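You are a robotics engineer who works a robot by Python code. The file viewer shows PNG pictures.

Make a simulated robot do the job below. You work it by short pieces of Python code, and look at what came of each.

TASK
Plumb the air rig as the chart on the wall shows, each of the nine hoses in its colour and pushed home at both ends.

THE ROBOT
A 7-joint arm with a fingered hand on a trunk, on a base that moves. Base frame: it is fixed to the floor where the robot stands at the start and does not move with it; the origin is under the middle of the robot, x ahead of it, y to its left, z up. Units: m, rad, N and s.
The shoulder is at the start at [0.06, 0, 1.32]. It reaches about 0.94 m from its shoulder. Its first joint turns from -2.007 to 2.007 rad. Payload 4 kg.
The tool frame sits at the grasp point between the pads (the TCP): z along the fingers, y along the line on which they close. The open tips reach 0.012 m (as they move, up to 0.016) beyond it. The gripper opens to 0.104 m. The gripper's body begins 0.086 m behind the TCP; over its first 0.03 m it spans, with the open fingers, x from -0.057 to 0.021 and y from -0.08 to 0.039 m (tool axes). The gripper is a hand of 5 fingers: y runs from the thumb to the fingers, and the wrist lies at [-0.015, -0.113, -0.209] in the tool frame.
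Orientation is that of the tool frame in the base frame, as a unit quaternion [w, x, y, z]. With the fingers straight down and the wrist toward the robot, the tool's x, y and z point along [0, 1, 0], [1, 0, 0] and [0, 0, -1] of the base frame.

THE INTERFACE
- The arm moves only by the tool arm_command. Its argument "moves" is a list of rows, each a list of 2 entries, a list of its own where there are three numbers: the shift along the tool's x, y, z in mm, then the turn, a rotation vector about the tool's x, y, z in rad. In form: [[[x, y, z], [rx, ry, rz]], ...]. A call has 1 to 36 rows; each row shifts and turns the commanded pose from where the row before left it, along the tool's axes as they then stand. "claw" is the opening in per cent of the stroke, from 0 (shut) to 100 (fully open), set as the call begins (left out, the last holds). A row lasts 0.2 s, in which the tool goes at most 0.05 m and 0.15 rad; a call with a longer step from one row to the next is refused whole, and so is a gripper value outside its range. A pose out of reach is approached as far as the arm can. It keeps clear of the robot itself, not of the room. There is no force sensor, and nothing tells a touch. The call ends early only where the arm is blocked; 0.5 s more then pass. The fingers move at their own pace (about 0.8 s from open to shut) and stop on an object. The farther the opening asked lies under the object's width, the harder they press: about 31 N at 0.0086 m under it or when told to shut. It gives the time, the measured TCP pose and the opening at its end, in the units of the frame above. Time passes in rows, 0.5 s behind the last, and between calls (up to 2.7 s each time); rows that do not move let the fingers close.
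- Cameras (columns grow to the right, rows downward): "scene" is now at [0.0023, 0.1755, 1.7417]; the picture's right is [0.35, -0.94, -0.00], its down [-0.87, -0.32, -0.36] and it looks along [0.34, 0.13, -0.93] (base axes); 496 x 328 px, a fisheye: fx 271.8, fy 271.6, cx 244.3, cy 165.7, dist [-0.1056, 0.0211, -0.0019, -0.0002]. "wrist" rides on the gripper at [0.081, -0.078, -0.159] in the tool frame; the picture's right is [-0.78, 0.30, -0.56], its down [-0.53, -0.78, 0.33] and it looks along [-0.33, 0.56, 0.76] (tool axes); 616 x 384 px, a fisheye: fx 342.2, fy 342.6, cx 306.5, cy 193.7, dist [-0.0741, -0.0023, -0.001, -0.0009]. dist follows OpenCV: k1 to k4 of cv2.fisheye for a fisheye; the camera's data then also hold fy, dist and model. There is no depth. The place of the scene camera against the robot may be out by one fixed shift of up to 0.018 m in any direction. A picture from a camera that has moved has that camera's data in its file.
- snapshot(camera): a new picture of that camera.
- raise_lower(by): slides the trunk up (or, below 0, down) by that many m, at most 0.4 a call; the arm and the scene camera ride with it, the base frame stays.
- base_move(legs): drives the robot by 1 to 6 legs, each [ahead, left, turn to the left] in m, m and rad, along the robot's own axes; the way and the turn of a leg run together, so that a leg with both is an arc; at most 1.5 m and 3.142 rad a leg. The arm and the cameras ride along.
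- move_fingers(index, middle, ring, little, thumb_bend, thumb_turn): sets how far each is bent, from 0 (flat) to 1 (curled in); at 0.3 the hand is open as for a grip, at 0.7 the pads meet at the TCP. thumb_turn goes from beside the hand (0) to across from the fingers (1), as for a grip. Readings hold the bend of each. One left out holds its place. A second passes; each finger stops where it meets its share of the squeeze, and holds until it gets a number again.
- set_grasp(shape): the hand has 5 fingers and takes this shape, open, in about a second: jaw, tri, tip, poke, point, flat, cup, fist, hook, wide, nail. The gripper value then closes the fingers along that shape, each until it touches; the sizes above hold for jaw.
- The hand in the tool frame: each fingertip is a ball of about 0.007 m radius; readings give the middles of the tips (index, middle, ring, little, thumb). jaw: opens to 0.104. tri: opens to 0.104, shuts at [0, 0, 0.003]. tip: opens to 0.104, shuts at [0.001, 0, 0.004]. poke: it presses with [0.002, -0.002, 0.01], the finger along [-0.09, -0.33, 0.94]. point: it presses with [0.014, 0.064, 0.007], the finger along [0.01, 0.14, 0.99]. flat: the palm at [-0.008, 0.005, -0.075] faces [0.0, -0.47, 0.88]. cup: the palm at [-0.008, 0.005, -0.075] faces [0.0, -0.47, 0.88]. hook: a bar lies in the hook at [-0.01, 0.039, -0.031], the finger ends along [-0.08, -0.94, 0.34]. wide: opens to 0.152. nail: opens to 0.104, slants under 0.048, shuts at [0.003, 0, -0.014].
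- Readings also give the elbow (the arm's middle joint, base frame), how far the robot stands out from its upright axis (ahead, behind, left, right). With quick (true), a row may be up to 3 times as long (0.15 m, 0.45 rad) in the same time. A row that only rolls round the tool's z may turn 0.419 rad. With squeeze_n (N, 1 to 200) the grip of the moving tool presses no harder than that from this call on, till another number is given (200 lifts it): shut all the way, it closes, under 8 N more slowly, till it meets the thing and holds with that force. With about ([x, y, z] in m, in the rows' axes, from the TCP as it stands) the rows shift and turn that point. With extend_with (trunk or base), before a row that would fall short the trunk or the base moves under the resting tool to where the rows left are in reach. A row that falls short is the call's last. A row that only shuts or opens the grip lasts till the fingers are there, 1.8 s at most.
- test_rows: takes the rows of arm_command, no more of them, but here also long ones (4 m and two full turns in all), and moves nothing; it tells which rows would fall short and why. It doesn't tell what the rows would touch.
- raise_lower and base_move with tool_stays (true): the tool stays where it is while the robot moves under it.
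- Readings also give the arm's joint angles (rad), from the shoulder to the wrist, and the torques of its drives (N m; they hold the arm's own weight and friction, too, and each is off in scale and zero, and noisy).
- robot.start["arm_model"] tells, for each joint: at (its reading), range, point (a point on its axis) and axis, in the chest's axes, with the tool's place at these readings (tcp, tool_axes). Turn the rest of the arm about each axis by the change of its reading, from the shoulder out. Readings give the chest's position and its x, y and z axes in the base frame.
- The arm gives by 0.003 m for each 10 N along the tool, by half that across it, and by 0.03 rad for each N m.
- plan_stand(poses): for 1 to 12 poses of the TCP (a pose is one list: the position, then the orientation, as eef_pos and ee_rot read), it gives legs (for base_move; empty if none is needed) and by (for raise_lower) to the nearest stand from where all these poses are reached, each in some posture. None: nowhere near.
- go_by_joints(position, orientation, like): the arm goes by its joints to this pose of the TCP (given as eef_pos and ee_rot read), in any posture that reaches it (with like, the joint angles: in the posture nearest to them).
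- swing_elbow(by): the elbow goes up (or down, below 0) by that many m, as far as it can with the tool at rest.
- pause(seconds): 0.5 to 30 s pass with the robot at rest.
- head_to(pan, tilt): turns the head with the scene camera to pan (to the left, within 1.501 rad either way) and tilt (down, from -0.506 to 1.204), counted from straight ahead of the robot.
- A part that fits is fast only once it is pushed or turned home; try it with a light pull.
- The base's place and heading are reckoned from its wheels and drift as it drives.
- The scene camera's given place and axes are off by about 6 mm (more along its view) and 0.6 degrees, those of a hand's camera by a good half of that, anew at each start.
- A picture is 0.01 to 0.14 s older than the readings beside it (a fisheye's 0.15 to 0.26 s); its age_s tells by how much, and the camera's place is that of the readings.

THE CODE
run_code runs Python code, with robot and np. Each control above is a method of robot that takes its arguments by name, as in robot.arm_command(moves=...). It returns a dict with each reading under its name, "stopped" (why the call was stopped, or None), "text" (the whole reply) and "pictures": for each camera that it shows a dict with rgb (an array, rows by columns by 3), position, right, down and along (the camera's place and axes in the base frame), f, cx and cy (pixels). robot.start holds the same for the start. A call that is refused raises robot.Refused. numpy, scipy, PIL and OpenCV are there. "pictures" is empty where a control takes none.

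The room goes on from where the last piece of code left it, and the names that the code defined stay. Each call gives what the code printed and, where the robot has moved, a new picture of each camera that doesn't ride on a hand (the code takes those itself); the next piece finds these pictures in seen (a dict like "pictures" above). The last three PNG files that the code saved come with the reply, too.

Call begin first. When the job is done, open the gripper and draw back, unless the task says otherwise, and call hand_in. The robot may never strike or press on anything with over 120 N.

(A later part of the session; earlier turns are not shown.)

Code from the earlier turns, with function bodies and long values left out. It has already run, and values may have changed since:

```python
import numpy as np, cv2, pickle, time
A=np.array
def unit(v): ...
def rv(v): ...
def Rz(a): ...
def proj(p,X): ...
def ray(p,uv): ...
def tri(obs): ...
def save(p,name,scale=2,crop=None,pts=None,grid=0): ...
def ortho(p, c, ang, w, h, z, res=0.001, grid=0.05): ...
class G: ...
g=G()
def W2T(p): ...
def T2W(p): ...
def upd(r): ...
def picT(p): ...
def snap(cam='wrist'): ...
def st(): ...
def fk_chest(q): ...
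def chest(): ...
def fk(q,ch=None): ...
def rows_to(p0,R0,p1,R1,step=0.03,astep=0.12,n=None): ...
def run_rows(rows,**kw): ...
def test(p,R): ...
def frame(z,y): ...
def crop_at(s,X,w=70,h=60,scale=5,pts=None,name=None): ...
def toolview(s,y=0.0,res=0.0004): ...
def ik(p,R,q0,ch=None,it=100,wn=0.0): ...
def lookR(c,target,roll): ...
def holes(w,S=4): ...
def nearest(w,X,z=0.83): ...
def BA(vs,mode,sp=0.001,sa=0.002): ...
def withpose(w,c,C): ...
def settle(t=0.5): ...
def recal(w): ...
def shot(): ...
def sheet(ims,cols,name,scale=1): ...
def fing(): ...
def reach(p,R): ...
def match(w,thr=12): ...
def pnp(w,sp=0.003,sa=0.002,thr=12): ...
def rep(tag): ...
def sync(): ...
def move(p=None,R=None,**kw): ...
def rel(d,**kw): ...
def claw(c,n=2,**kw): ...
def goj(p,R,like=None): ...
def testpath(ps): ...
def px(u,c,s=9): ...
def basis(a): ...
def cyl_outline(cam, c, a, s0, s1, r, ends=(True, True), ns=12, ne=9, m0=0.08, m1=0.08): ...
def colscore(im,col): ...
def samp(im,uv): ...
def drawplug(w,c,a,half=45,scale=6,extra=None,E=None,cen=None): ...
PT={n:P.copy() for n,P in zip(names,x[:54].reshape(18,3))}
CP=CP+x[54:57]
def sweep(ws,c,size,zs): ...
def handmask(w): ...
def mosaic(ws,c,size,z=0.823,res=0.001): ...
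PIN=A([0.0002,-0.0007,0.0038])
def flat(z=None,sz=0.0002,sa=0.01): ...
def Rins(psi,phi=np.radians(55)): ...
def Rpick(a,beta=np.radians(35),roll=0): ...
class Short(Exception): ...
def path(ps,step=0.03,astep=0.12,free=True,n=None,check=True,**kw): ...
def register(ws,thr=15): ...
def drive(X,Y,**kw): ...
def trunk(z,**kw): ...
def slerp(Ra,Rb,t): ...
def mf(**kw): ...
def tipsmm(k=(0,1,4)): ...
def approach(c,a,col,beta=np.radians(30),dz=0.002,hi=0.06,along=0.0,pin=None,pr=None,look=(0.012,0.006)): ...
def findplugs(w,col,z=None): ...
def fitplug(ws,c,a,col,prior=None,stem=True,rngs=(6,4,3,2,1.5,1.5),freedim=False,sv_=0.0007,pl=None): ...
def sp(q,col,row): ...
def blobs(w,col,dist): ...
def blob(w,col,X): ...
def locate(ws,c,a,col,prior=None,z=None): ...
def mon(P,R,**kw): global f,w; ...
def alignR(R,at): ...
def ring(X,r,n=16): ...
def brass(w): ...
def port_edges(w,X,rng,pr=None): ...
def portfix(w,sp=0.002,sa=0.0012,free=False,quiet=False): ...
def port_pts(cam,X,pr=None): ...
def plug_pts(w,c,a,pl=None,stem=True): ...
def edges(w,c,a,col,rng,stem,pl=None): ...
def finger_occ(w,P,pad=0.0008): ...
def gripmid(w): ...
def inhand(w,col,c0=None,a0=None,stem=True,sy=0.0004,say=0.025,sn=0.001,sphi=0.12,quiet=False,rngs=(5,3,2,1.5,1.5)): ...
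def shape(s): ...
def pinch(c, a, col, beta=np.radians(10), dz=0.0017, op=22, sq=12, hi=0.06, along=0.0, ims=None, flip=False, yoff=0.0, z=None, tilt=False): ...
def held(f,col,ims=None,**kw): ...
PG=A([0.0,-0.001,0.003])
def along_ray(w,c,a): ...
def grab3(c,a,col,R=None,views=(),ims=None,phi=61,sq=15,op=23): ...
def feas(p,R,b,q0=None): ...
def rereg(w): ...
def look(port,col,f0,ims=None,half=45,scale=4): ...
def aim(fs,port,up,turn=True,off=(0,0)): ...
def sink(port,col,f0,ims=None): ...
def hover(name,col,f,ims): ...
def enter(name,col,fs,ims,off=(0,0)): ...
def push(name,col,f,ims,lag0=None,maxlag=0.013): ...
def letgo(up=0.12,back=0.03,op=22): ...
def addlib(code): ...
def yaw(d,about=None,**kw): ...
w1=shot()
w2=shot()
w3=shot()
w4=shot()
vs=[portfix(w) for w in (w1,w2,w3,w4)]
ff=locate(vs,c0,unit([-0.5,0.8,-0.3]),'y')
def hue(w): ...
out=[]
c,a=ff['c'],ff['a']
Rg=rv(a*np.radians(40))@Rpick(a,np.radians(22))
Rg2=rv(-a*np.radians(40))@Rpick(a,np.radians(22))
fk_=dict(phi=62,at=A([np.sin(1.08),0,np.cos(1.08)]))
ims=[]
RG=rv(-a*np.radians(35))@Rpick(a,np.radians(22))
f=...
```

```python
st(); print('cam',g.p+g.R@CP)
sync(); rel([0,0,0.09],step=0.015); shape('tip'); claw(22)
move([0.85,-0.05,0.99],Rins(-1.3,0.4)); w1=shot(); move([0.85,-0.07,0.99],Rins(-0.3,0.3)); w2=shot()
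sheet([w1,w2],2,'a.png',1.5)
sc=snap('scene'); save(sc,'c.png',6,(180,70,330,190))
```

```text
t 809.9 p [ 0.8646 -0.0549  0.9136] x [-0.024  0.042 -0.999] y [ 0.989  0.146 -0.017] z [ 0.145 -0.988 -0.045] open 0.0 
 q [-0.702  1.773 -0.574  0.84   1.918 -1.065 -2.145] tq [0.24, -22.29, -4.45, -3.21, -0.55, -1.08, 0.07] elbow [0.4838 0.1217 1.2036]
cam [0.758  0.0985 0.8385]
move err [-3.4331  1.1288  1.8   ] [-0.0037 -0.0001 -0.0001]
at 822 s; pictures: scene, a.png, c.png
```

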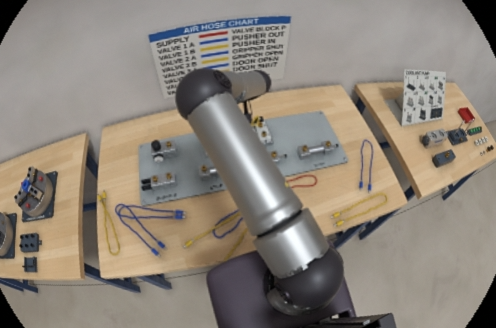

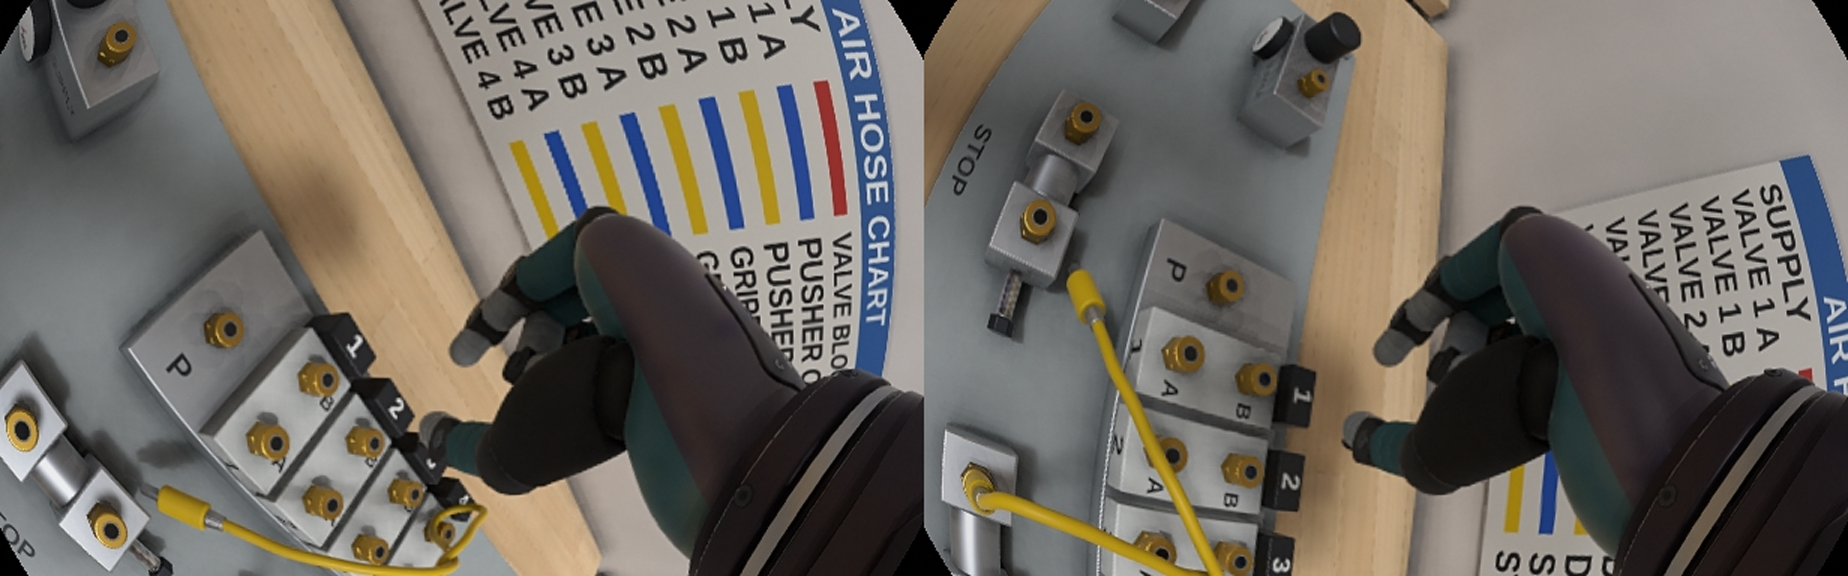

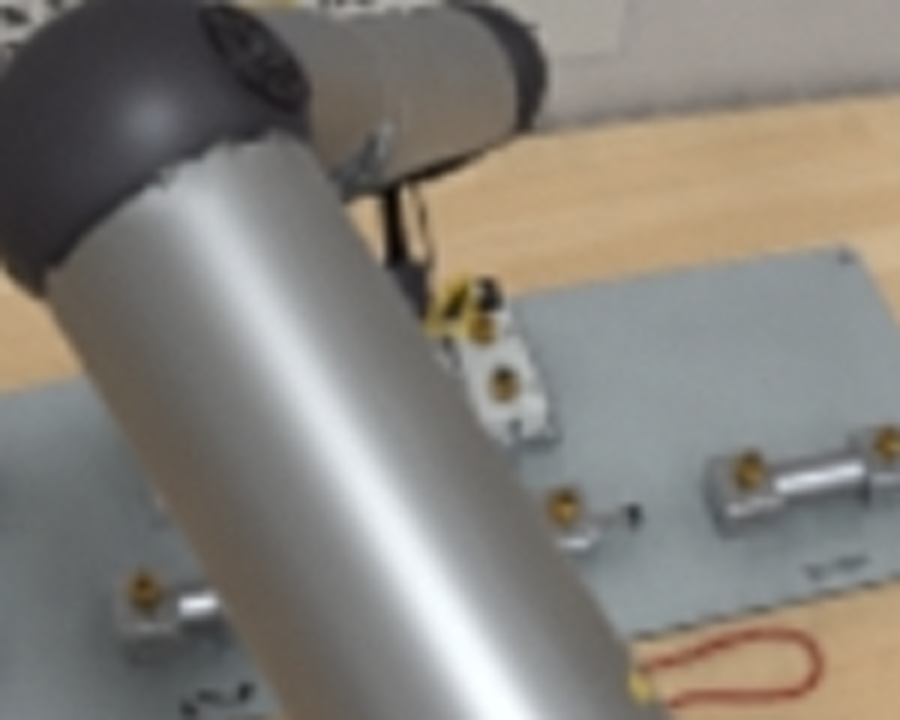

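```python
addlib('''
def aim(fs,port,up,turn=True,off=(0,0),maxphi=60):
    at=unit(np.median([h['at'] for h in fs],0)); tt=np.median([h['tipt'] for h in fs],0); w=fs[-1]['w']; tp=np.mean([h['w']['tp'] for h in fs],0)
    Rt=w['tR']
    if turn:
        v=Rot.from_matrix(alignR(Rt,at)@Rt.T).as_rotvec(); m=np.linalg.norm(v)
        if m>0.2: v*=0.2/m
        if (rv(v)@Rt)[2,2]<-np.cos(np.radians(maxphi)) or (rv(v)@Rt)[2,2]<Rt[2,2]: Rt=rv(v)@Rt
    pt=port+[0,0,up]-Rt@tt+off[0]*fs[-1]['d']+off[1]*fs[-1]['l']
    if (pt+Rt@CP)[2]<0.89 or np.linalg.norm(pt-tp)>0.04: raise Short('aim out of bounds')
    move(g.cp+(pt-tp),Rt@w['tR'].T@g.cR,free=False,step=0.012,astep=0.1,check=False)
def sink(port,col,f0,ims=None):
    w=portfix(shot(),quiet=True); c0=w['tp']+w['tR']@f0['ct']; c0[:2]=port[:2]
    f=fitplug([w],c0,[0,0,-1],col,lambda c,a:np.r_[((c+a*0.02)[:2]-port[:2])/0.0004,a[:2]/0.06],stem=False,rngs=(4,2,1.5,1.5))
    f['ct']=w['tR'].T@(f['c']-w['tp']); f['at']=w['tR'].T@f['a']; f['w']=w; f['gap']=f['c'][2]-PL['h']-port[2]; f['lag']=g.cp-w['tp']; g.f=f
    T=w['tips']; f['held']=T[0][1]-T[4][1]>0.016
    print('%.0f gap %.1f'%(g.last['t'],f['gap']*1000),'c',(f['ct']*1000).round(1),'a',f['a'][:2].round(2),'fit',f['n'],'%.2f'%f['rms'],'tool z %.1f'%((w['tp'][2]-port[2])*1000),'lag',(f['lag']*1000).round(1),'tq',g.last['joint torques'][1],'held',f['held'])
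    if ims is not None: ims.append(drawplug(w,f['c'],f['a'],45,4,cen=port+[0,0,0.012]))
    return f
def insert(name,col,f,ims,offs=(0,-0.0017,0.0017,-0.0032,0.0032),first=True):
    port=PT[name]
    if first: f=look(port,col,f); aim([f],port,0.0025,off=(DOFF[0],0))
    for o in offs:
        o=o+DOFF[0]; f=look(port,col,f)
        for k in range(2):
            e=f['e']-o*f['d']
            if f['e'][2]<0.005 and abs(e@f['l'])<0.0013 and abs(e@f['d'])<0.0025: break
            aim([f],port,0.002,turn=abs(f['a'][2])<0.99,off=(o,0)); f=look(port,col,f)
        e=f['e']-o*f['d']; lag0=f['lag']; ims.append(drawplug(f['w'],f['c'],f['a'],45,4,extra=ring(port,0.004,10),cen=port+[0,0,0.012]))
        p1=g.cp-e*[0.8,0.8,0]; dz=e[2]+0.0045+min(lag0[2]-0.001,0)*-1
        path([(p1-[0,0,max(e[2]-0.001,0)],None),(p1-[0,0,dz],None)],free=False,step=0.003,check=False)
        f2=sink(port,col,f,ims)
        if 0.0098<f2['gap']<0.0116 and f2['held']: rel([0,0,-0.002],free=False,check=False); dz+=0.002; f2=sink(port,col,f2,ims)
        f2['lag0']=lag0; f2['phi']=f['phi']; f2['pre']=f
        if not f2['held']: sheet(ims,5,'a.png'); raise Short('lost')
        if f2['gap']<=0.0098 and f2['n']>10:
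            print('ENTERED at offset',o,'in-hand shift along view %.1f'%(1000*(f2['ct']-f['ct'])@(f['w']['tR'].T@f['d']))); return f2
        rel([0,0,dz-e[2]+0.003],free=False,check=False)
    sheet(ims,5,'a.png'); raise Short('no entry')
def push(name,col,f,ims,maxlag=0.0135):
    port=PT[name]; z0=0.001
    rel([0,0,-(f['gap']-0.001)],free=False,step=0.003,check=False)
    for k in range(7):
        rel([0,0,-0.003],free=False,check=False); f=sink(port,col,f); L=z0-f['lag'][2]
        if not f['held']: sheet(ims+[f['w']],5,'a.png'); raise Short('lost in push')
        if f['gap']<0.0024 and L>0.005: break
        if L>maxlag or np.linalg.norm(f['ct']-PG)>0.008 or k==6: 
            ims.append(drawplug(f['w'],f['c'],f['a'],45,4)); rel([0,0,L],free=False,check=False); sheet(ims,5,'a.png'); raise Short('not home')
    ims.append(drawplug(f['w'],f['c'],f['a'],45,4,cen=port+[0,0,0.012]))
    rel([0,0,L+0.004],free=False,step=0.005,check=False); f=sink(port,col,f,ims); ok=f['gap']<0.0026 and f['lag'][2]>0.003
    rel([0,0,-0.003],free=False,check=False); print('HOME' if ok else 'DOUBTFUL',name)
    if ok: DONE.add(name)
    f['ok']=ok; return f
''')
vs=[portfix(w) for w in (w1,w2)]
c0,e=tri([(vs[0],(122,337)),(vs[1],(107,196))]); print(c0,e)
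ff=fitplug(vs,c0,unit([-0.4,0.8,-0.4]),'y'); print(ff['c'],ff['a'],ff['n'],ff['rms'],ff['D']*1000)
sheet([drawplug(w,ff['c']+d,ff['a'],50,4) for w,d in zip(vs,ff['D'])],4,'b.png')
```

```text
portfix 80 88 [ 0.4  0.5 -1.6  0.  -0.   1.  -0.1 -0. ] sd [0.2 0.2 0.3]
portfix 69 77 [-1.  -0.7 -0.4 -0.1  0.1  1.3 -0.1  0. ] sd [0.2 0.2 0.5]
[ 0.7564 -0.0499  0.8767] [0.4, 0.5]
[ 0.7562 -0.0506  0.8775] [-0.3069  0.6581 -0.6876] 114 0.15578800436549411 [[ 0.0639  0.3814  0.008 ]
 [-0.0635 -0.3815 -0.008 ]]
at 822 s; pictures: b.png
```

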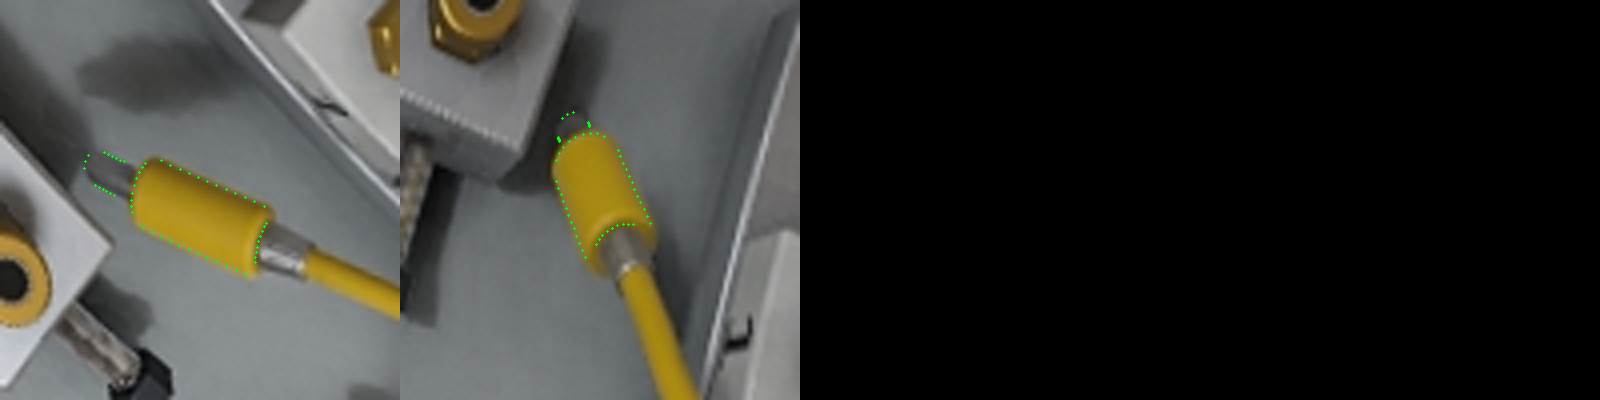

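```python
c,a=ff['c'],ff['a']; ims=[]; RG=Rpick(a,np.radians(30))
path([(c+[0,0,0.09],RG)])
try:
    f=grab3(c,a,'y',views=vs,ims=ims,sq=15,op=23,phi=60)
    assert 45<f['phi']<66
    p,Ri=inspose('1B',f,-1.3,0.012)
    path([(g.cp+[0,0,0.045],None),(p+[0,0,0.025],Ri),(p,Ri)],step=0.025,astep=0.14)
    f=insert('1B','y',f,ims)
    f=push('1B','y',f,ims)
finally:
    sheet(ims,5,'a.png'); save(g.f['w'],'b.png',1.5)
```

```text
plug [ 0.7567 -0.0507  0.876 ] [-0.307  0.66  -0.686] 199 199 0.14 [[0.4, 0.1, -0.6], [0.2, -0.3, -0.0]]
pre [-0.2 -0.2  3.5] [-0.  -1.4  0.6] 53
in hand c [ 0.1 -0.6  2. ] ay -0.015 phi 53.6 n -0.8 tip [20.4 -1.  17. ] fit 36 36 0.13 open 0.011
[[8.0, 10.1, 3.9], [-9.2, 9.9, 3.6], [0.4, -13.1, 2.1]]
840 tip d -2.1 l 1.3 up 10.0 | tilt -0 1 | c [ 0.4 -0.6  1.8] phi 54.5 ay 0.01 fit 38 0.21 101 | lag [ 0.2 -0.8  1.6]
844 tip d -0.1 l 3.2 up 3.3 | tilt -2 1 | c [1.5 1.2 1.8] phi 56.3 ay 0.00 fit 8 0.16 100 | lag [-0.6 -1.1 -0.1]
Traceback (most recent call last):
  File "code96", line 8, in <module>
    f=insert('1B','y',f,ims)
Short: plug fit lost
at 844 s; pictures: scene, a.png, b.png
```

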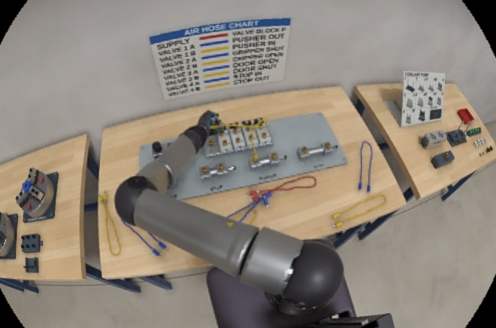

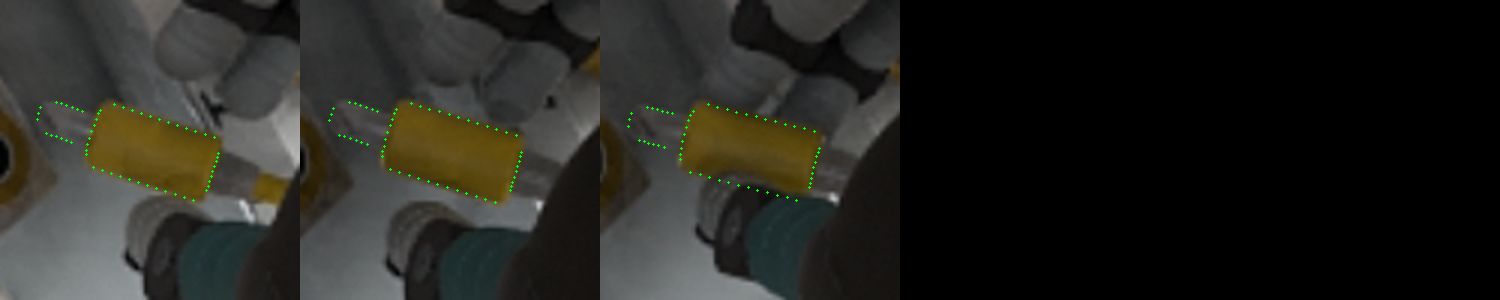

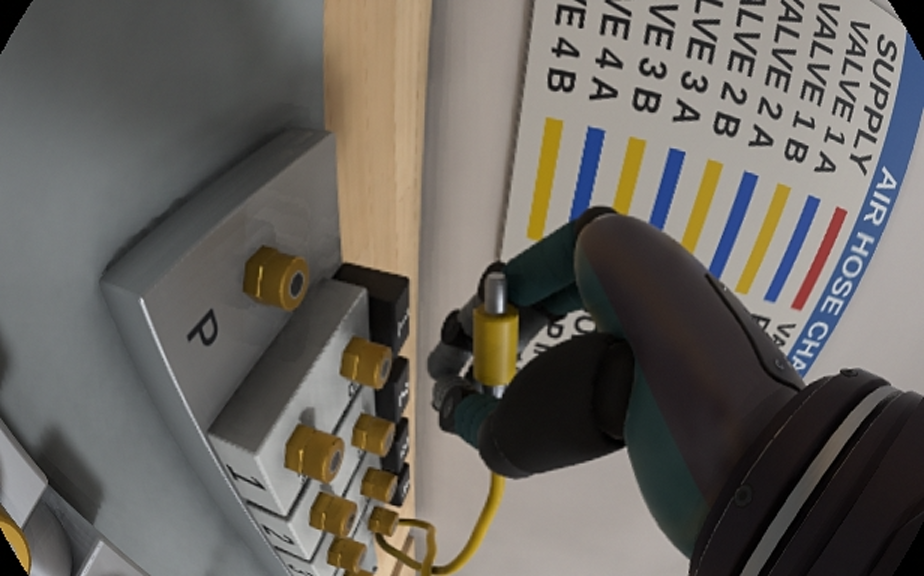

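```python
sync(); rel([0,0,0.02]); claw(60,4); rel([0,0.05,0.03],step=0.015); move([0.76,0.03,1.08],Rins(-1.0,0.5))
print(g.last['bend'])
FK=[]; pics=[]
for b,t in [(0.45,0.45),(0.52,0.6),(0.58,0.7),(0.62,0.66),(0.66,0.62),(0.5,0.8),(0.45,0.9),(0.4,1.0)]:
    r=mf(index=b,middle=b,ring=1,little=1,thumb_bend=t,thumb_turn=1); FK.append((b,t,dict(r['bend']) if isinstance(r['bend'],dict) else r['bend'],A(r['fingertips'])))
    print(b,t,r['bend'],tipsmm()); w=shot(); pics.append(w)
sheet([save(w,None,2,(220,90,460,350),pts=proj(w,w['tp']+w['tips'][[0,1,4]]@w['tR'].T)) for w in pics],4,'a.png')
```

```text
[0.46, 0.46, 0.95, 0.96, 0.47, 1.0]
0.45 0.45 [0.45, 0.45, 1.0, 1.0, 0.45, 0.99] [[6.1, 39.4, 3.7], [-10.4, 40.3, 4.6], [-0.1, -39.5, 3.0]]
0.52 0.6 [0.52, 0.52, 1.0, 1.0, 0.6, 1.0] [[5.5, 31.0, 4.5], [-11.0, 32.1, 4.2], [0.6, -21.5, 3.3]]
0.58 0.7 [0.57, 0.57, 1.0, 1.0, 0.71, 1.0] [[6.2, 23.8, 3.1], [-10.9, 24.7, 4.0], [0.3, -8.2, 3.6]]
0.62 0.66 [0.62, 0.62, 1.0, 1.0, 0.66, 1.0] [[6.0, 17.7, 4.2], [-10.9, 17.3, 4.3], [-0.6, -13.0, 3.5]]
0.66 0.62 [0.66, 0.66, 1.0, 1.0, 0.62, 1.0] [[6.2, 12.2, 3.8], [-11.0, 12.4, 3.5], [-0.1, -19.8, 2.6]]
0.5 0.8 [0.51, 0.51, 1.0, 1.0, 0.79, 1.0] [[5.8, 32.5, 4.7], [-10.9, 32.3, 4.1], [4.6, 11.7, -5.2]]
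0.45 0.9 [0.45, 0.45, 1.0, 1.0, 0.87, 1.0] [[5.8, 38.7, 4.4], [-10.9, 39.4, 4.1], [8.6, 26.0, -19.5]]
0.4 1.0 [0.39, 0.4, 1.0, 1.0, 0.97, 1.0] [[6.0, 47.2, 3.4], [-11.1, 45.9, 3.8], [10.1, 35.0, -28.4]]
at 864 s; pictures: scene, a.png
```

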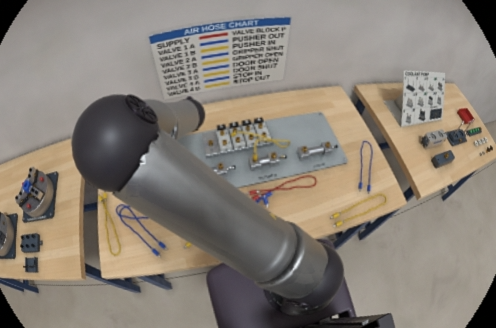

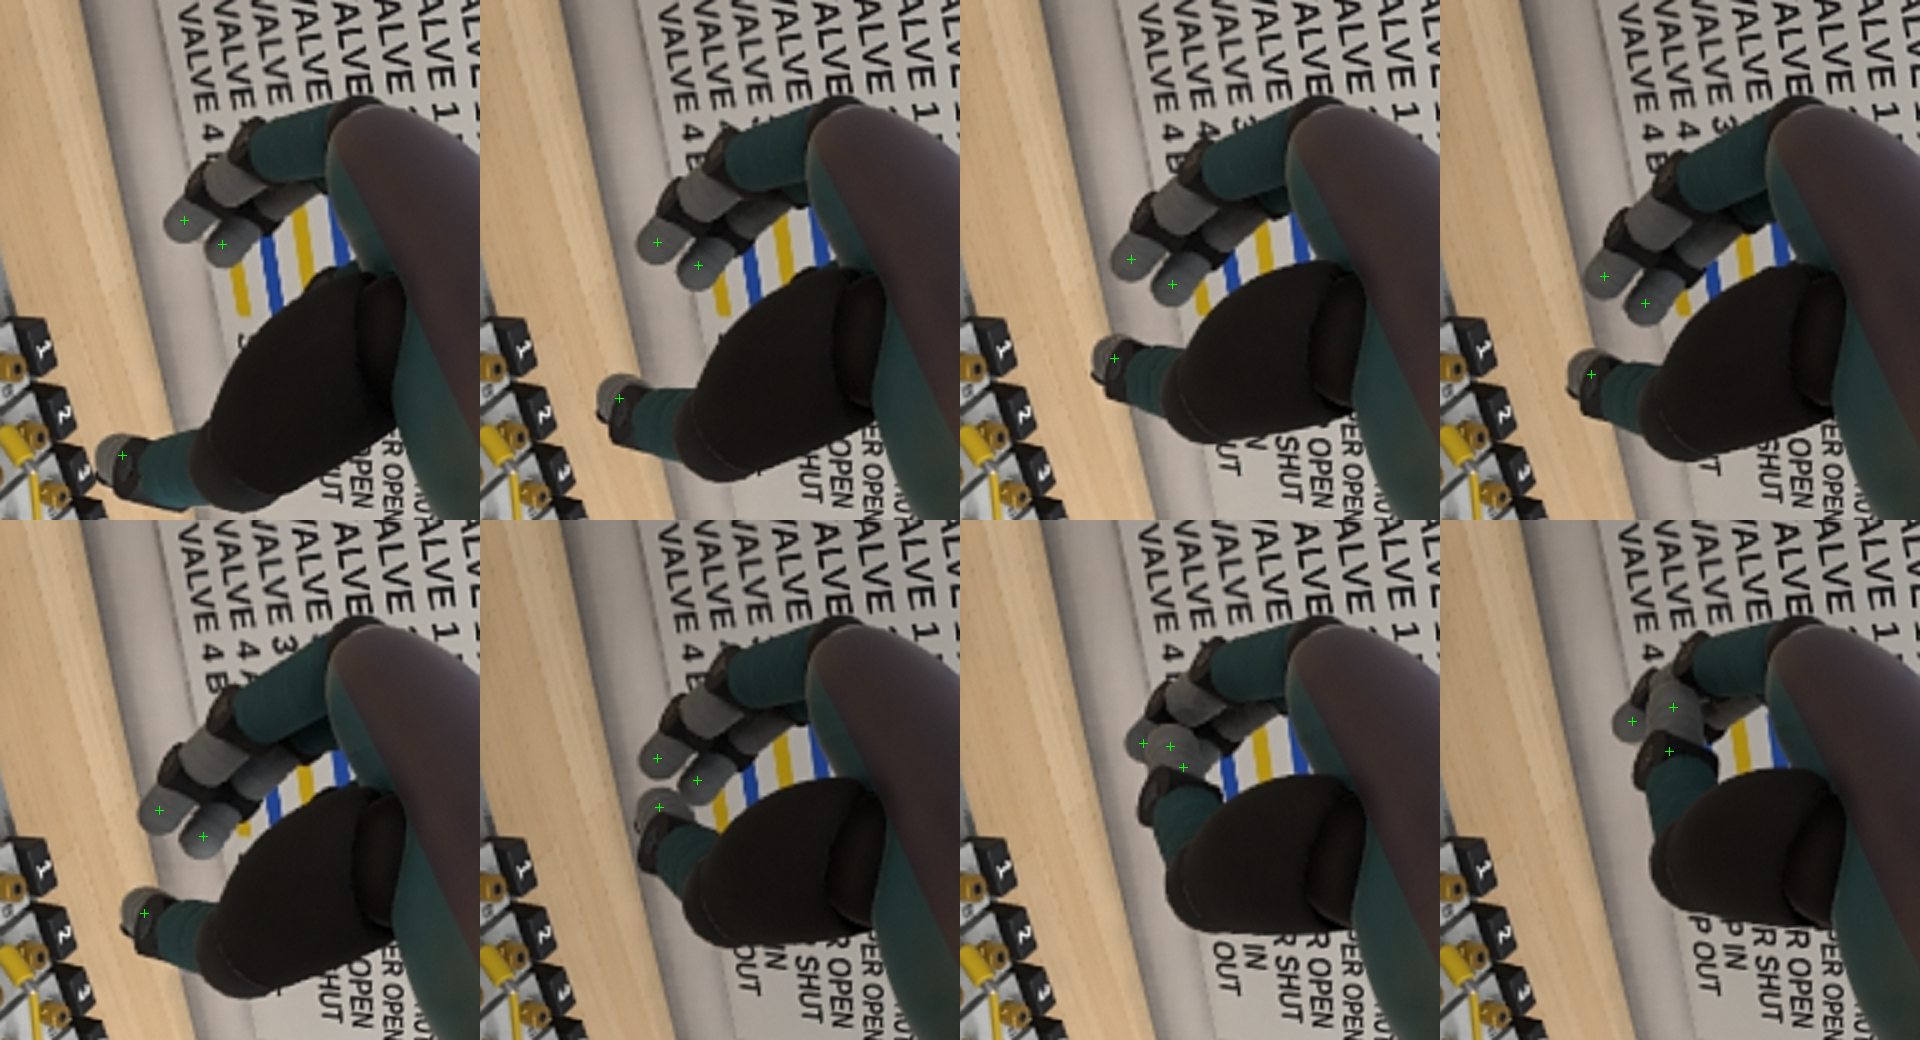

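```python
sheet([save(w,None,6,(270,130,410,260),grid=10) for w in (pics[0],pics[2],pics[4],pics[5])],2,'a.png')
def onx(w,uv,x):
    d=w['tR'].T@ray(w,uv); o=w['tR'].T@(w['position']-w['tp']); return ((o+d*(x-o[0])/d[0])*1000).round(1)
for k,(i,pts) in enumerate([(0,[(184,220),(207,190),(252,150),(355,120)]),(4,[(159,810-520),(186,772-520),(232,716-520),(355,640-520)])]):
    print([onx(pics[i],(220+u/2,90+v/2),x).tolist() for (u,v),x in zip(pts,(0.006,0.0075,0.010,0.014))])
```

```text
[[6.0, 39.1, 3.7], [7.5, 45.2, -8.1], [10.0, 47.2, -32.6], [14.0, 27.2, -80.8]]
[[6.0, 12.2, 3.5], [7.5, 21.2, -8.4], [10.0, 31.3, -29.3], [14.0, 27.2, -80.8]]
at 864 s; pictures: a.png
```

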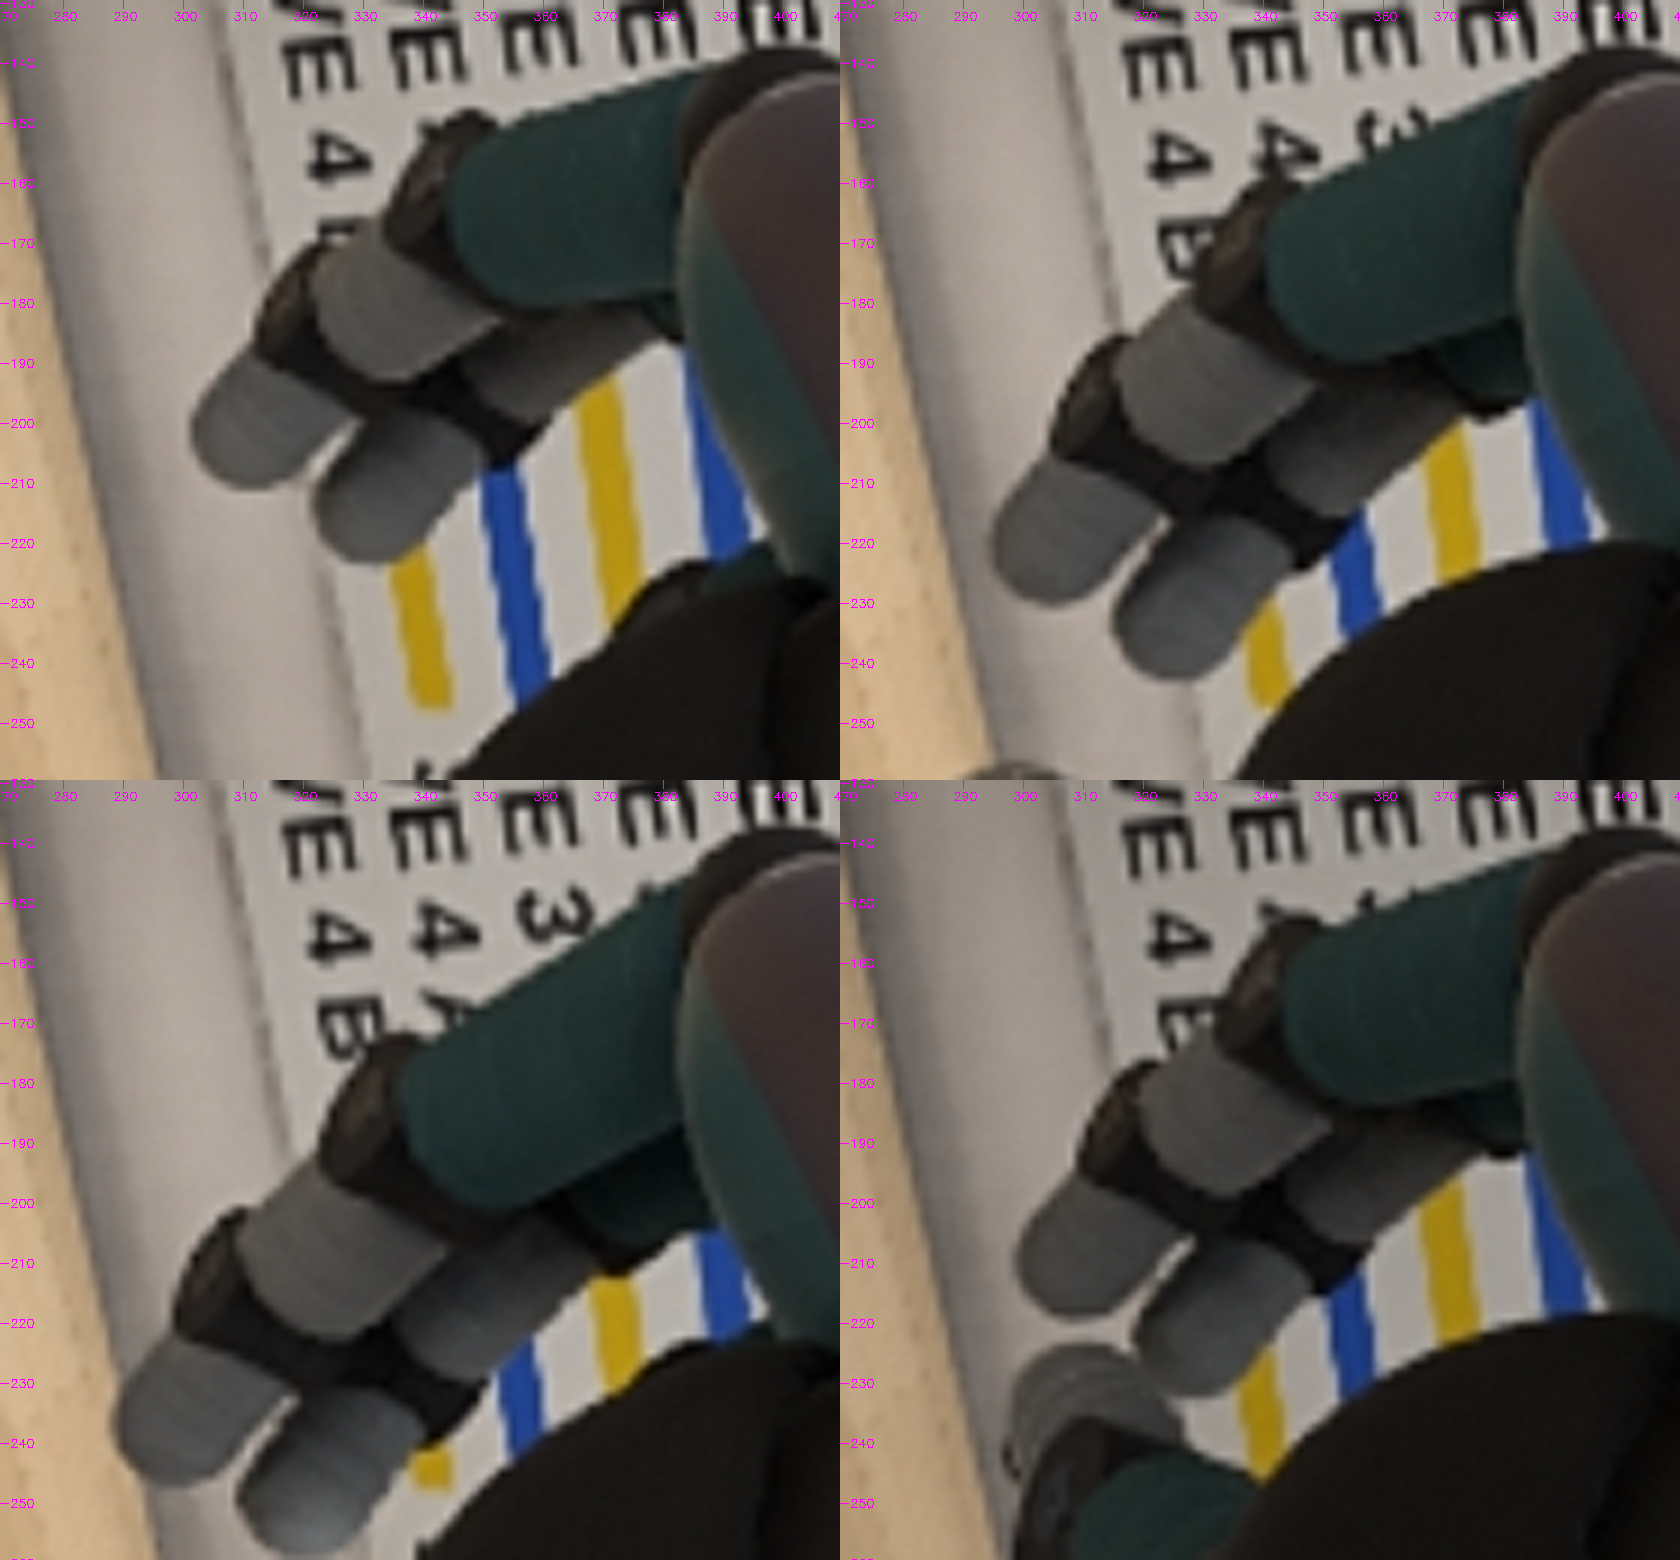

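```python
shape('tri'); claw(23); sync()
move([0.80,-0.14,0.99],Rins(-1.3,0.4)); t0=time.time(); w1=shot(); t1=time.time(); move([0.80,-0.14,0.99],Rins(-0.2,0.35)); w2=shot()
t2=time.time(); vs=[portfix(w) for w in (w1,w2)]; t3=time.time()
w=dict(g.f['w']); 
for k in ('csy','f32'): w.pop(k,None)
inhand(w,'y',PG,A([0.82,0,0.574]),quiet=True); t4=time.time()
print('shot',t1-t0,'portfix',(t3-t2)/2,'inhand',t4-t3)
sheet([w1,w2],2,'a.png',1.5)
```

```text
move err [ 1.1005 -3.3502  2.9036] [-0.0029 -0.0047 -0.0058]
portfix 81 83 [ 0.5 -0.4 -0.1 -0.  -0.   0.5 -0.1 -0. ] sd [0.2 0.2 0.5]
portfix 99 105 [-0.7  0.1 -0.5 -0.1  0.1  0.5 -0.2  0. ] sd [0.2 0.2 0.4]
shot 3.3383123874664307 portfix 2.41249680519104 inhand 0.32564353942871094
at 873 s; pictures: scene, a.png
```

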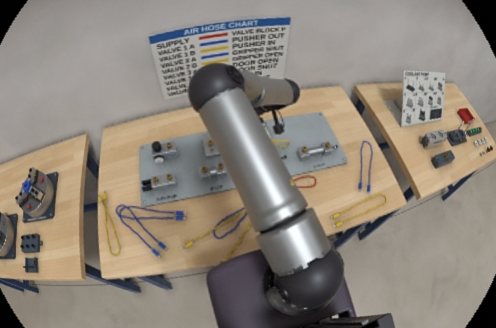

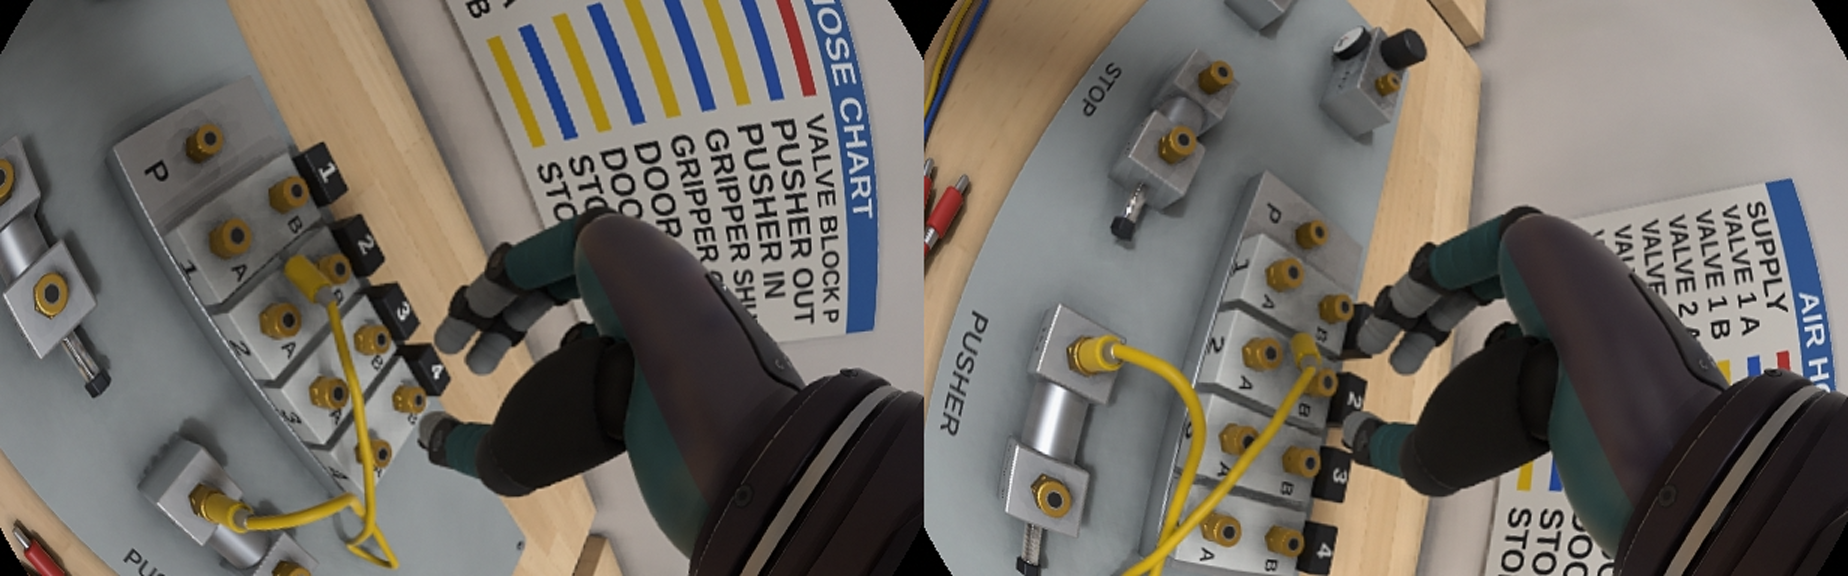

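```python
addlib('''
def brass(w):
    if 'br' not in w:
        im=w['rgb'].astype(np.float32); r,g_,b=im[...,0],im[...,1],im[...,2]; w['br']=np.clip(((r-b)/(r+b+15)-0.3)/0.25,0,1); w['f32']=im
        m=cv2.GaussianBlur(im,(0,0),0.7); h=(m[...,0]-m[...,1])/(m[...,0]-m[...,2]+1e-3); sat=(m[...,0]-m[...,2])/(m[...,0]+m[...,2]+15)
        hs=(((sat>0.45)&((h<0.275)|(h>0.6)))|(sat<-0.3)).astype(np.uint8); hs=cv2.morphologyEx(hs,cv2.MORPH_OPEN,np.ones((3,3),np.uint8))
        w['hm']=(cv2.dilate(hs,cv2.getStructuringElement(cv2.MORPH_ELLIPSE,(7,7)))>0)|(HM>0)
    return w['br']
def projc(w,c):
    r=np.hypot(c[:,0],c[:,1])+1e-12; th=np.arctan2(r,c[:,2]); k=w['dist']; t2=th*th; td=th*(1+t2*(k[0]+t2*(k[1]+t2*(k[2]+t2*k[3]))))/r
    return np.stack([w['cx']+w['f']*td*c[:,0],w['cy']+w['fy']*td*c[:,1]],1)
def portfix(w,sp=0.002,sa=0.0012,quiet=False):
    ns=[n for n in names if np.linalg.norm(PT[n]-w['position'])<0.42 and (PT[n]-w['position'])@w['along']>0.03]
    def cam(d):
        R=rv(d[3:6])@w['tR']; p=w['tp']+d[:3]; q=withpose(w,p+R@CP,R@CR); q['tp']=p; q['tR']=R; return q
    br=brass(w); x=np.zeros(6)
    if not ns: q=cam(x); q['nfix']=0; return q
    PP=[port_pts(w['position'],PT[n]) for n in ns]; P=np.vstack([p for p,t in PP]); T=np.vstack([t for p,t in PP]); Cn=np.repeat(A([PT[n] for n in ns]),13,0)
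    ok0=np.concatenate([np.r_[np.ones(8,bool),np.full(5,n not in DONE and w['position'][2]-PT[n][2]>0.12*np.linalg.norm(w['position']-PT[n]))] for n in ns])
    def pj(x,P):
        R=rv(x[3:6])@w['tR']; return projc(w,(P-(w['tp']+x[:3]+R@CP))@(R@CR))
    for rng in (5,3,2,1.5):
        uv=pj(x,P); t=pj(x,P+T*1e-4)-uv; t/=np.linalg.norm(t,axis=1)[:,None]+1e-12; n=np.stack([t[:,1],-t[:,0]],1); n*=np.sign(((uv-pj(x,Cn-[0,0,0.005]))*n).sum(1))[:,None]
        ok=ok0&(uv[:,0]>4)&(uv[:,0]<612)&(uv[:,1]>4)&(uv[:,1]<380)&(np.hypot(uv[:,0]-306,uv[:,1]-194)<315)
        ii=np.clip(uv,0,[615,383]).astype(int); ok&=~w['hm'][ii[:,1],ii[:,0]]
        s=np.arange(-rng-2,rng+2.01,0.25); S=uv[:,None]+n[:,None]*s[None,:,None]; cs=samp(br,S); gr=cs[:,:-12]-cs[:,12:]; j=(gr*np.exp(-0.5*(s[6:-6]/(rng+0.5))**2)).argmax(1); ar=np.arange(len(P)); ok&=gr[ar,j]>=0.5
        if ok.sum()<4: q=cam(x*0); q['nfix']=0; return q
        if rng>2.6: off=s[6+j]
        else:
            im=samp(w['f32'],S); lo=np.maximum(j-2,0); hi=np.minimum(j+14,len(s)-1); ci=im[ar,lo]; co=im[ar,hi]; dd=ci-co; dd=dd-dd.mean(1,keepdims=True)*0.85
            f=np.clip(((im-co[:,None])*dd[:,None]).sum(2)/(((ci-co)*dd).sum(1)+1e-6)[:,None],0,1); k=np.arange(len(s))[None]; f*=(k>=lo[:,None])&(k<=hi[:,None]); off=s[lo]+0.25*(f.sum(1)-0.5)
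        e=(uv+n*off[:,None])[ok]; nn=n[ok]; Pk=P[ok]; sg=max(0.35,rng*0.2); rs=lambda x:((pj(x,Pk)-e)*nn).sum(1)/sg
        r=rs(x); J=np.stack([(rs(x+np.eye(6)[i]*1e-5)-r)/1e-5 for i in range(6)],1); W0=np.diag(1/np.r_[[sp]*3,[sa]*3]**2); dx=np.zeros(6)
        for it in range(12):
            rr=r+J@dx; wt=0.36/(1+rr*rr/2); H=(J*wt[:,None]).T@J+W0; dx=-np.linalg.solve(H,(J*wt[:,None]).T@r+W0@x)
        x=x+dx
    q=cam(x); q['nfix']=int((np.abs(rs(x))<2).sum()); q['pe']=e; q['sd']=np.sqrt(np.diag(np.linalg.inv(H)))
    if not quiet: print('portfix',q['nfix'],len(e),(x*1000).round(1),'sd',(q['sd'][:3]*1000).round(1))
    return q
''')
for w in (w1,w2):
    for k in ('br','hm'): w.pop(k,None)
t2=time.time(); vs=[portfix(w) for w in (w1,w2)]; print((time.time()-t2)/2)
c0,e=tri([(vs[0],(204,184)),(vs[1],(254,233))]); print(c0,e)
ff=fitplug(vs,c0,unit([0,0.5,-0.8]),'y'); print(ff['c'],ff['a'],ff['n'],ff['rms'],ff['D']*1000)
sheet([drawplug(w,ff['c']+d,ff['a'],50,4) for w,d in zip(vs,ff['D'])],2,'b.png')
```

```text
portfix 79 82 [ 0.6 -0.4 -0.1 -0.  -0.   0.6] sd [0.2 0.2 0.4]
portfix 96 107 [-0.8  0.1 -0.4 -0.1  0.1 -0. ] sd [0.2 0.2 0.3]
0.1304764747619629
[ 0.8383 -0.1023  0.8924] [0.3, 0.3]
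[ 0.8396 -0.1035  0.891 ] [ 0.2673  0.6491 -0.7122] 93 0.33874752276377906 [[-0.2596 -0.5383 -0.1123]
 [ 0.2597  0.5385  0.1121]]
at 873 s; pictures: b.png
```

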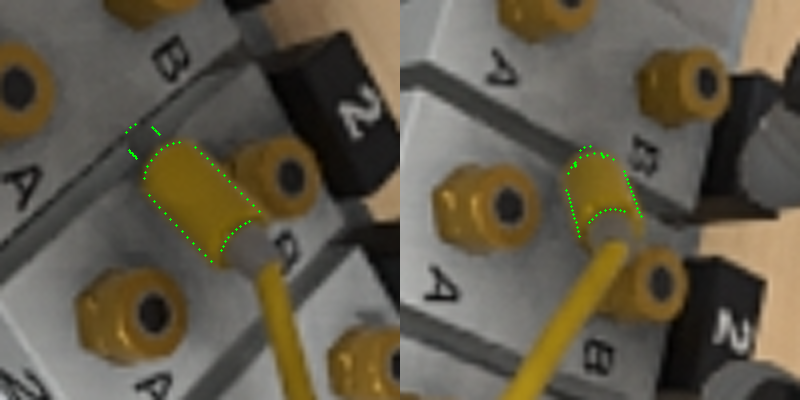

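```python
addlib('''
def hosept(ws,uv,col,zr=(0.82,1.05)):
    w=ws[0]; d=ray(w,A(uv,float)); t=np.arange(0.05,0.5,0.0005); P=w['position']+d*t[:,None]; sc=np.ones(len(t))
    for v in ws[1:]:
        if 'cs'+col not in v: v['cs'+col]=colscore(v['rgb'],col)
        q=proj(v,P); ins=(q[:,0]>0)&(q[:,0]<615)&(q[:,1]>0)&(q[:,1]<383); sc*=samp(v['cs'+col],q[None])[0]*ins
    sc*=(P[:,2]>zr[0])&(P[:,2]<zr[1]); lab,n=ndi.label(sc>0.4)
    return [P[lab==i+1].mean(0).round(4) for i in range(n)]
''')
for uv in [(224,220),(232,245),(240,275),(244,305),(246,335)]: print(uv,hosept(vs,uv,'y'))
save(w1,'a.png',3,(100,140,330,384),grid=20)
```

```text
(224, 220) [array([ 0.8081, -0.1172,  0.9329]), array([ 0.8284, -0.1317,  0.9042])]
(232, 245) [array([ 0.7907, -0.1244,  0.9499]), array([ 0.8168, -0.1476,  0.9114])]
(240, 275) [array([ 0.7726, -0.1314,  0.9659]), array([ 0.8031, -0.1666,  0.9171])]
(244, 305) [array([ 0.7931, -0.1925,  0.9103])]
(246, 335) [array([ 0.7807, -0.2216,  0.9003])]
at 873 s; pictures: a.png
```

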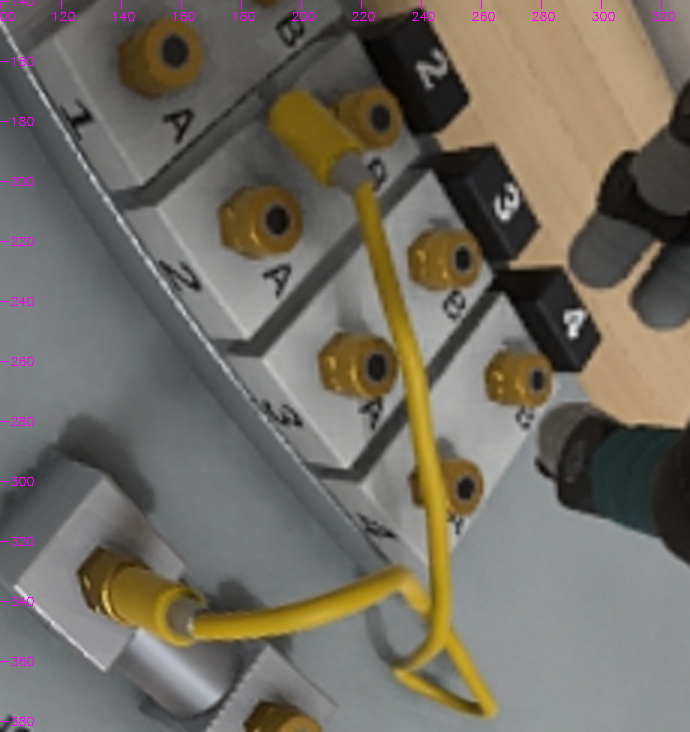

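```python
hp=A([0.8205,-0.1425,0.9085]); ah=unit([0.6,0.8,0]); R=Rpick(ah,0.0); p=hp-R@PIN
shape('tip'); claw(25); path([(p+[0,0,0.06],R),(p+[0,0,0.015],R)]); w=shot(); ims=[save(w,None,2,(200,130,420,330),pts=proj(w,hp))]
move(p+[0,0,-0.002],R); claw(0,3,squeeze_n=8); print(tipsmm()); w=shot(); ims.append(save(w,None,2,(200,130,420,330)))
rel([0,0,0.035],step=0.015); w=shot(); ims.append(save(w,None,2,(200,130,420,330))); print(tipsmm())
move(A([0.768,-0.085,0.945]),Rz(0.6)@R,step=0.015); w=shot(); ims.append(save(w,None,2,(200,130,420,330))); sheet(ims,4,'a.png'); save(w,'b.png',1.5)
```

```text
[[1.2, 5.3, 5.5], [-8.9, -2.7, -52.0], [1.3, -8.7, 3.8]]
[[0.8, 5.0, 4.1], [-9.5, -1.5, -58.1], [1.3, -8.7, 3.8]]
at 889 s; pictures: scene, a.png, b.png
```

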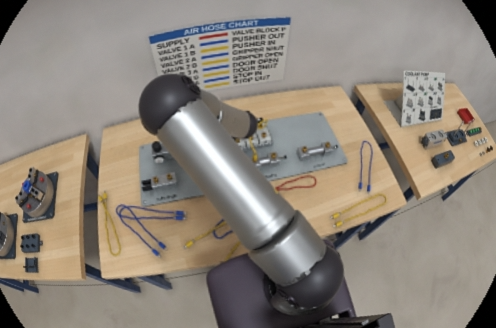

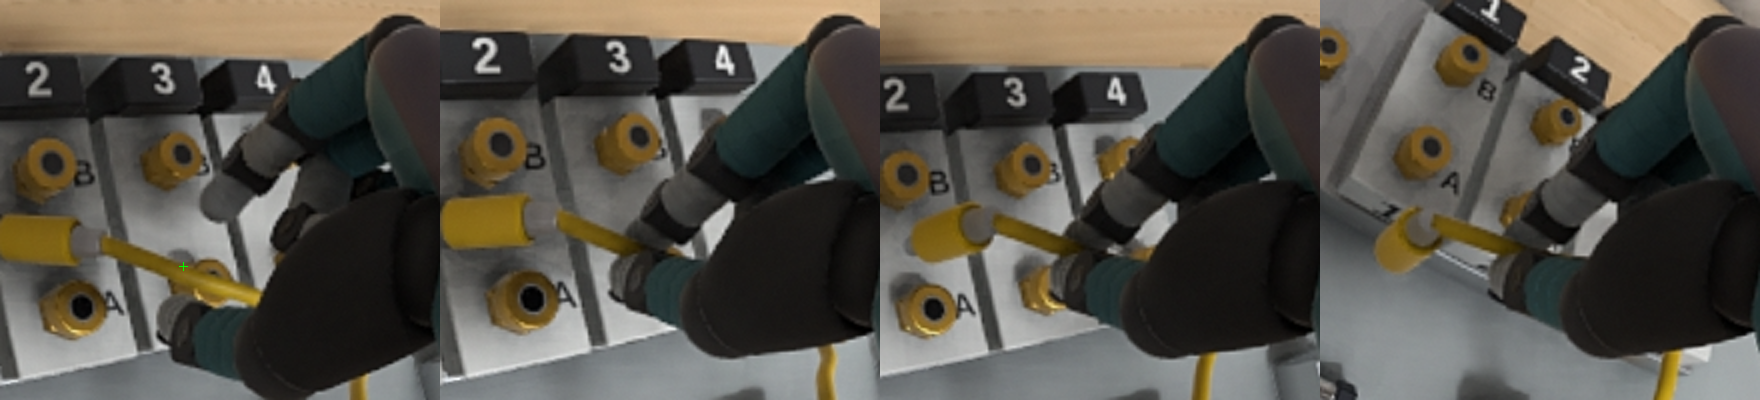

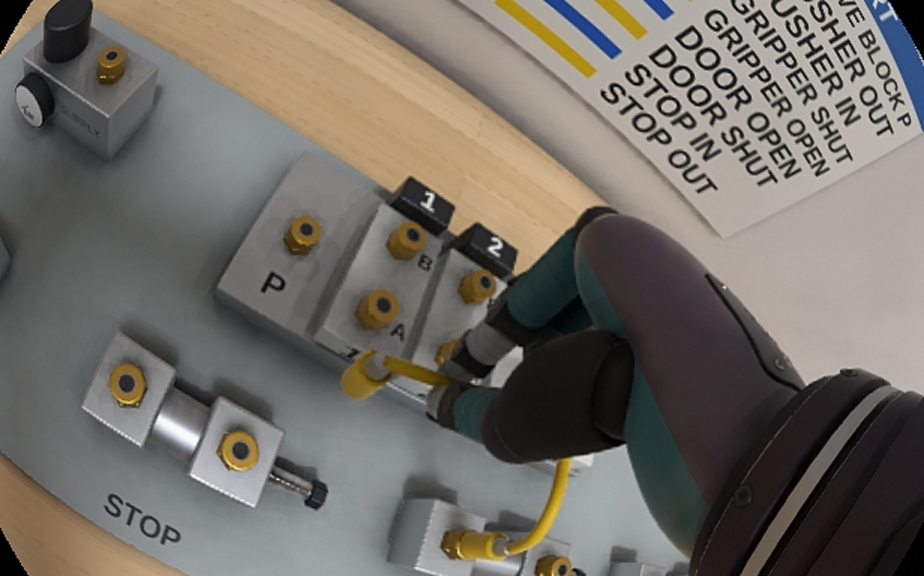

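```python
settle(1.0); w=portfix(shot()); save(w,'a.png',8,(205,205,325,295),grid=10)
B=blobs(w,'y',0.17); print([(b[0].round(1),b[2]) for b in B])
d=ray(w,A([240,250.]))
for D in (0.16,0.175,0.19,0.205):
    f=fitplug([w],w['position']+d*D,[0,0,-1],'y',stem=True); print(D,f['c'],f['a'].round(2),f['n'],f['nall'],round(f['rms'],2),round(f['cost'],1),'tool',(w['tR'].T@(f['c']-f['a']*0.023-w['tp'])*1000).round(1))
sheet([drawplug(w,f['c'],f['a'],40,6,E=f['E'][0])],1,'b.png'); print(w['position'],w['tp'])
```

```text
portfix 53 56 [ 0.6 -0.7 -0.2 -0.1 -0.1  1.3] sd [0.2 0.1 0.5]
[]
0.16 [ 0.7654 -0.0547  0.9208] [-0.05 -0.07 -1.  ] 34 39 0.4 27.3 tool [31.7 -4.7  2.1]
0.175 [ 0.7649 -0.0544  0.9224] [-0.04 -0.08 -1.  ] 33 39 0.39 26.9 tool [32.3 -5.4  0.6]
0.19 [ 0.7662 -0.0554  0.9186] [-0.05 -0.07 -1.  ] 31 39 0.42 30.0 tool [31.  -3.9  4.4]
0.205 [ 0.7671 -0.056   0.9162] [-0.05 -0.05 -1.  ] 32 42 0.43 32.3 tool [30.  -2.9  6.7]
[0.6919 0.0029 1.1095] [ 0.7699 -0.0849  0.9459]
at 895 s; pictures: scene, a.png, b.png
```

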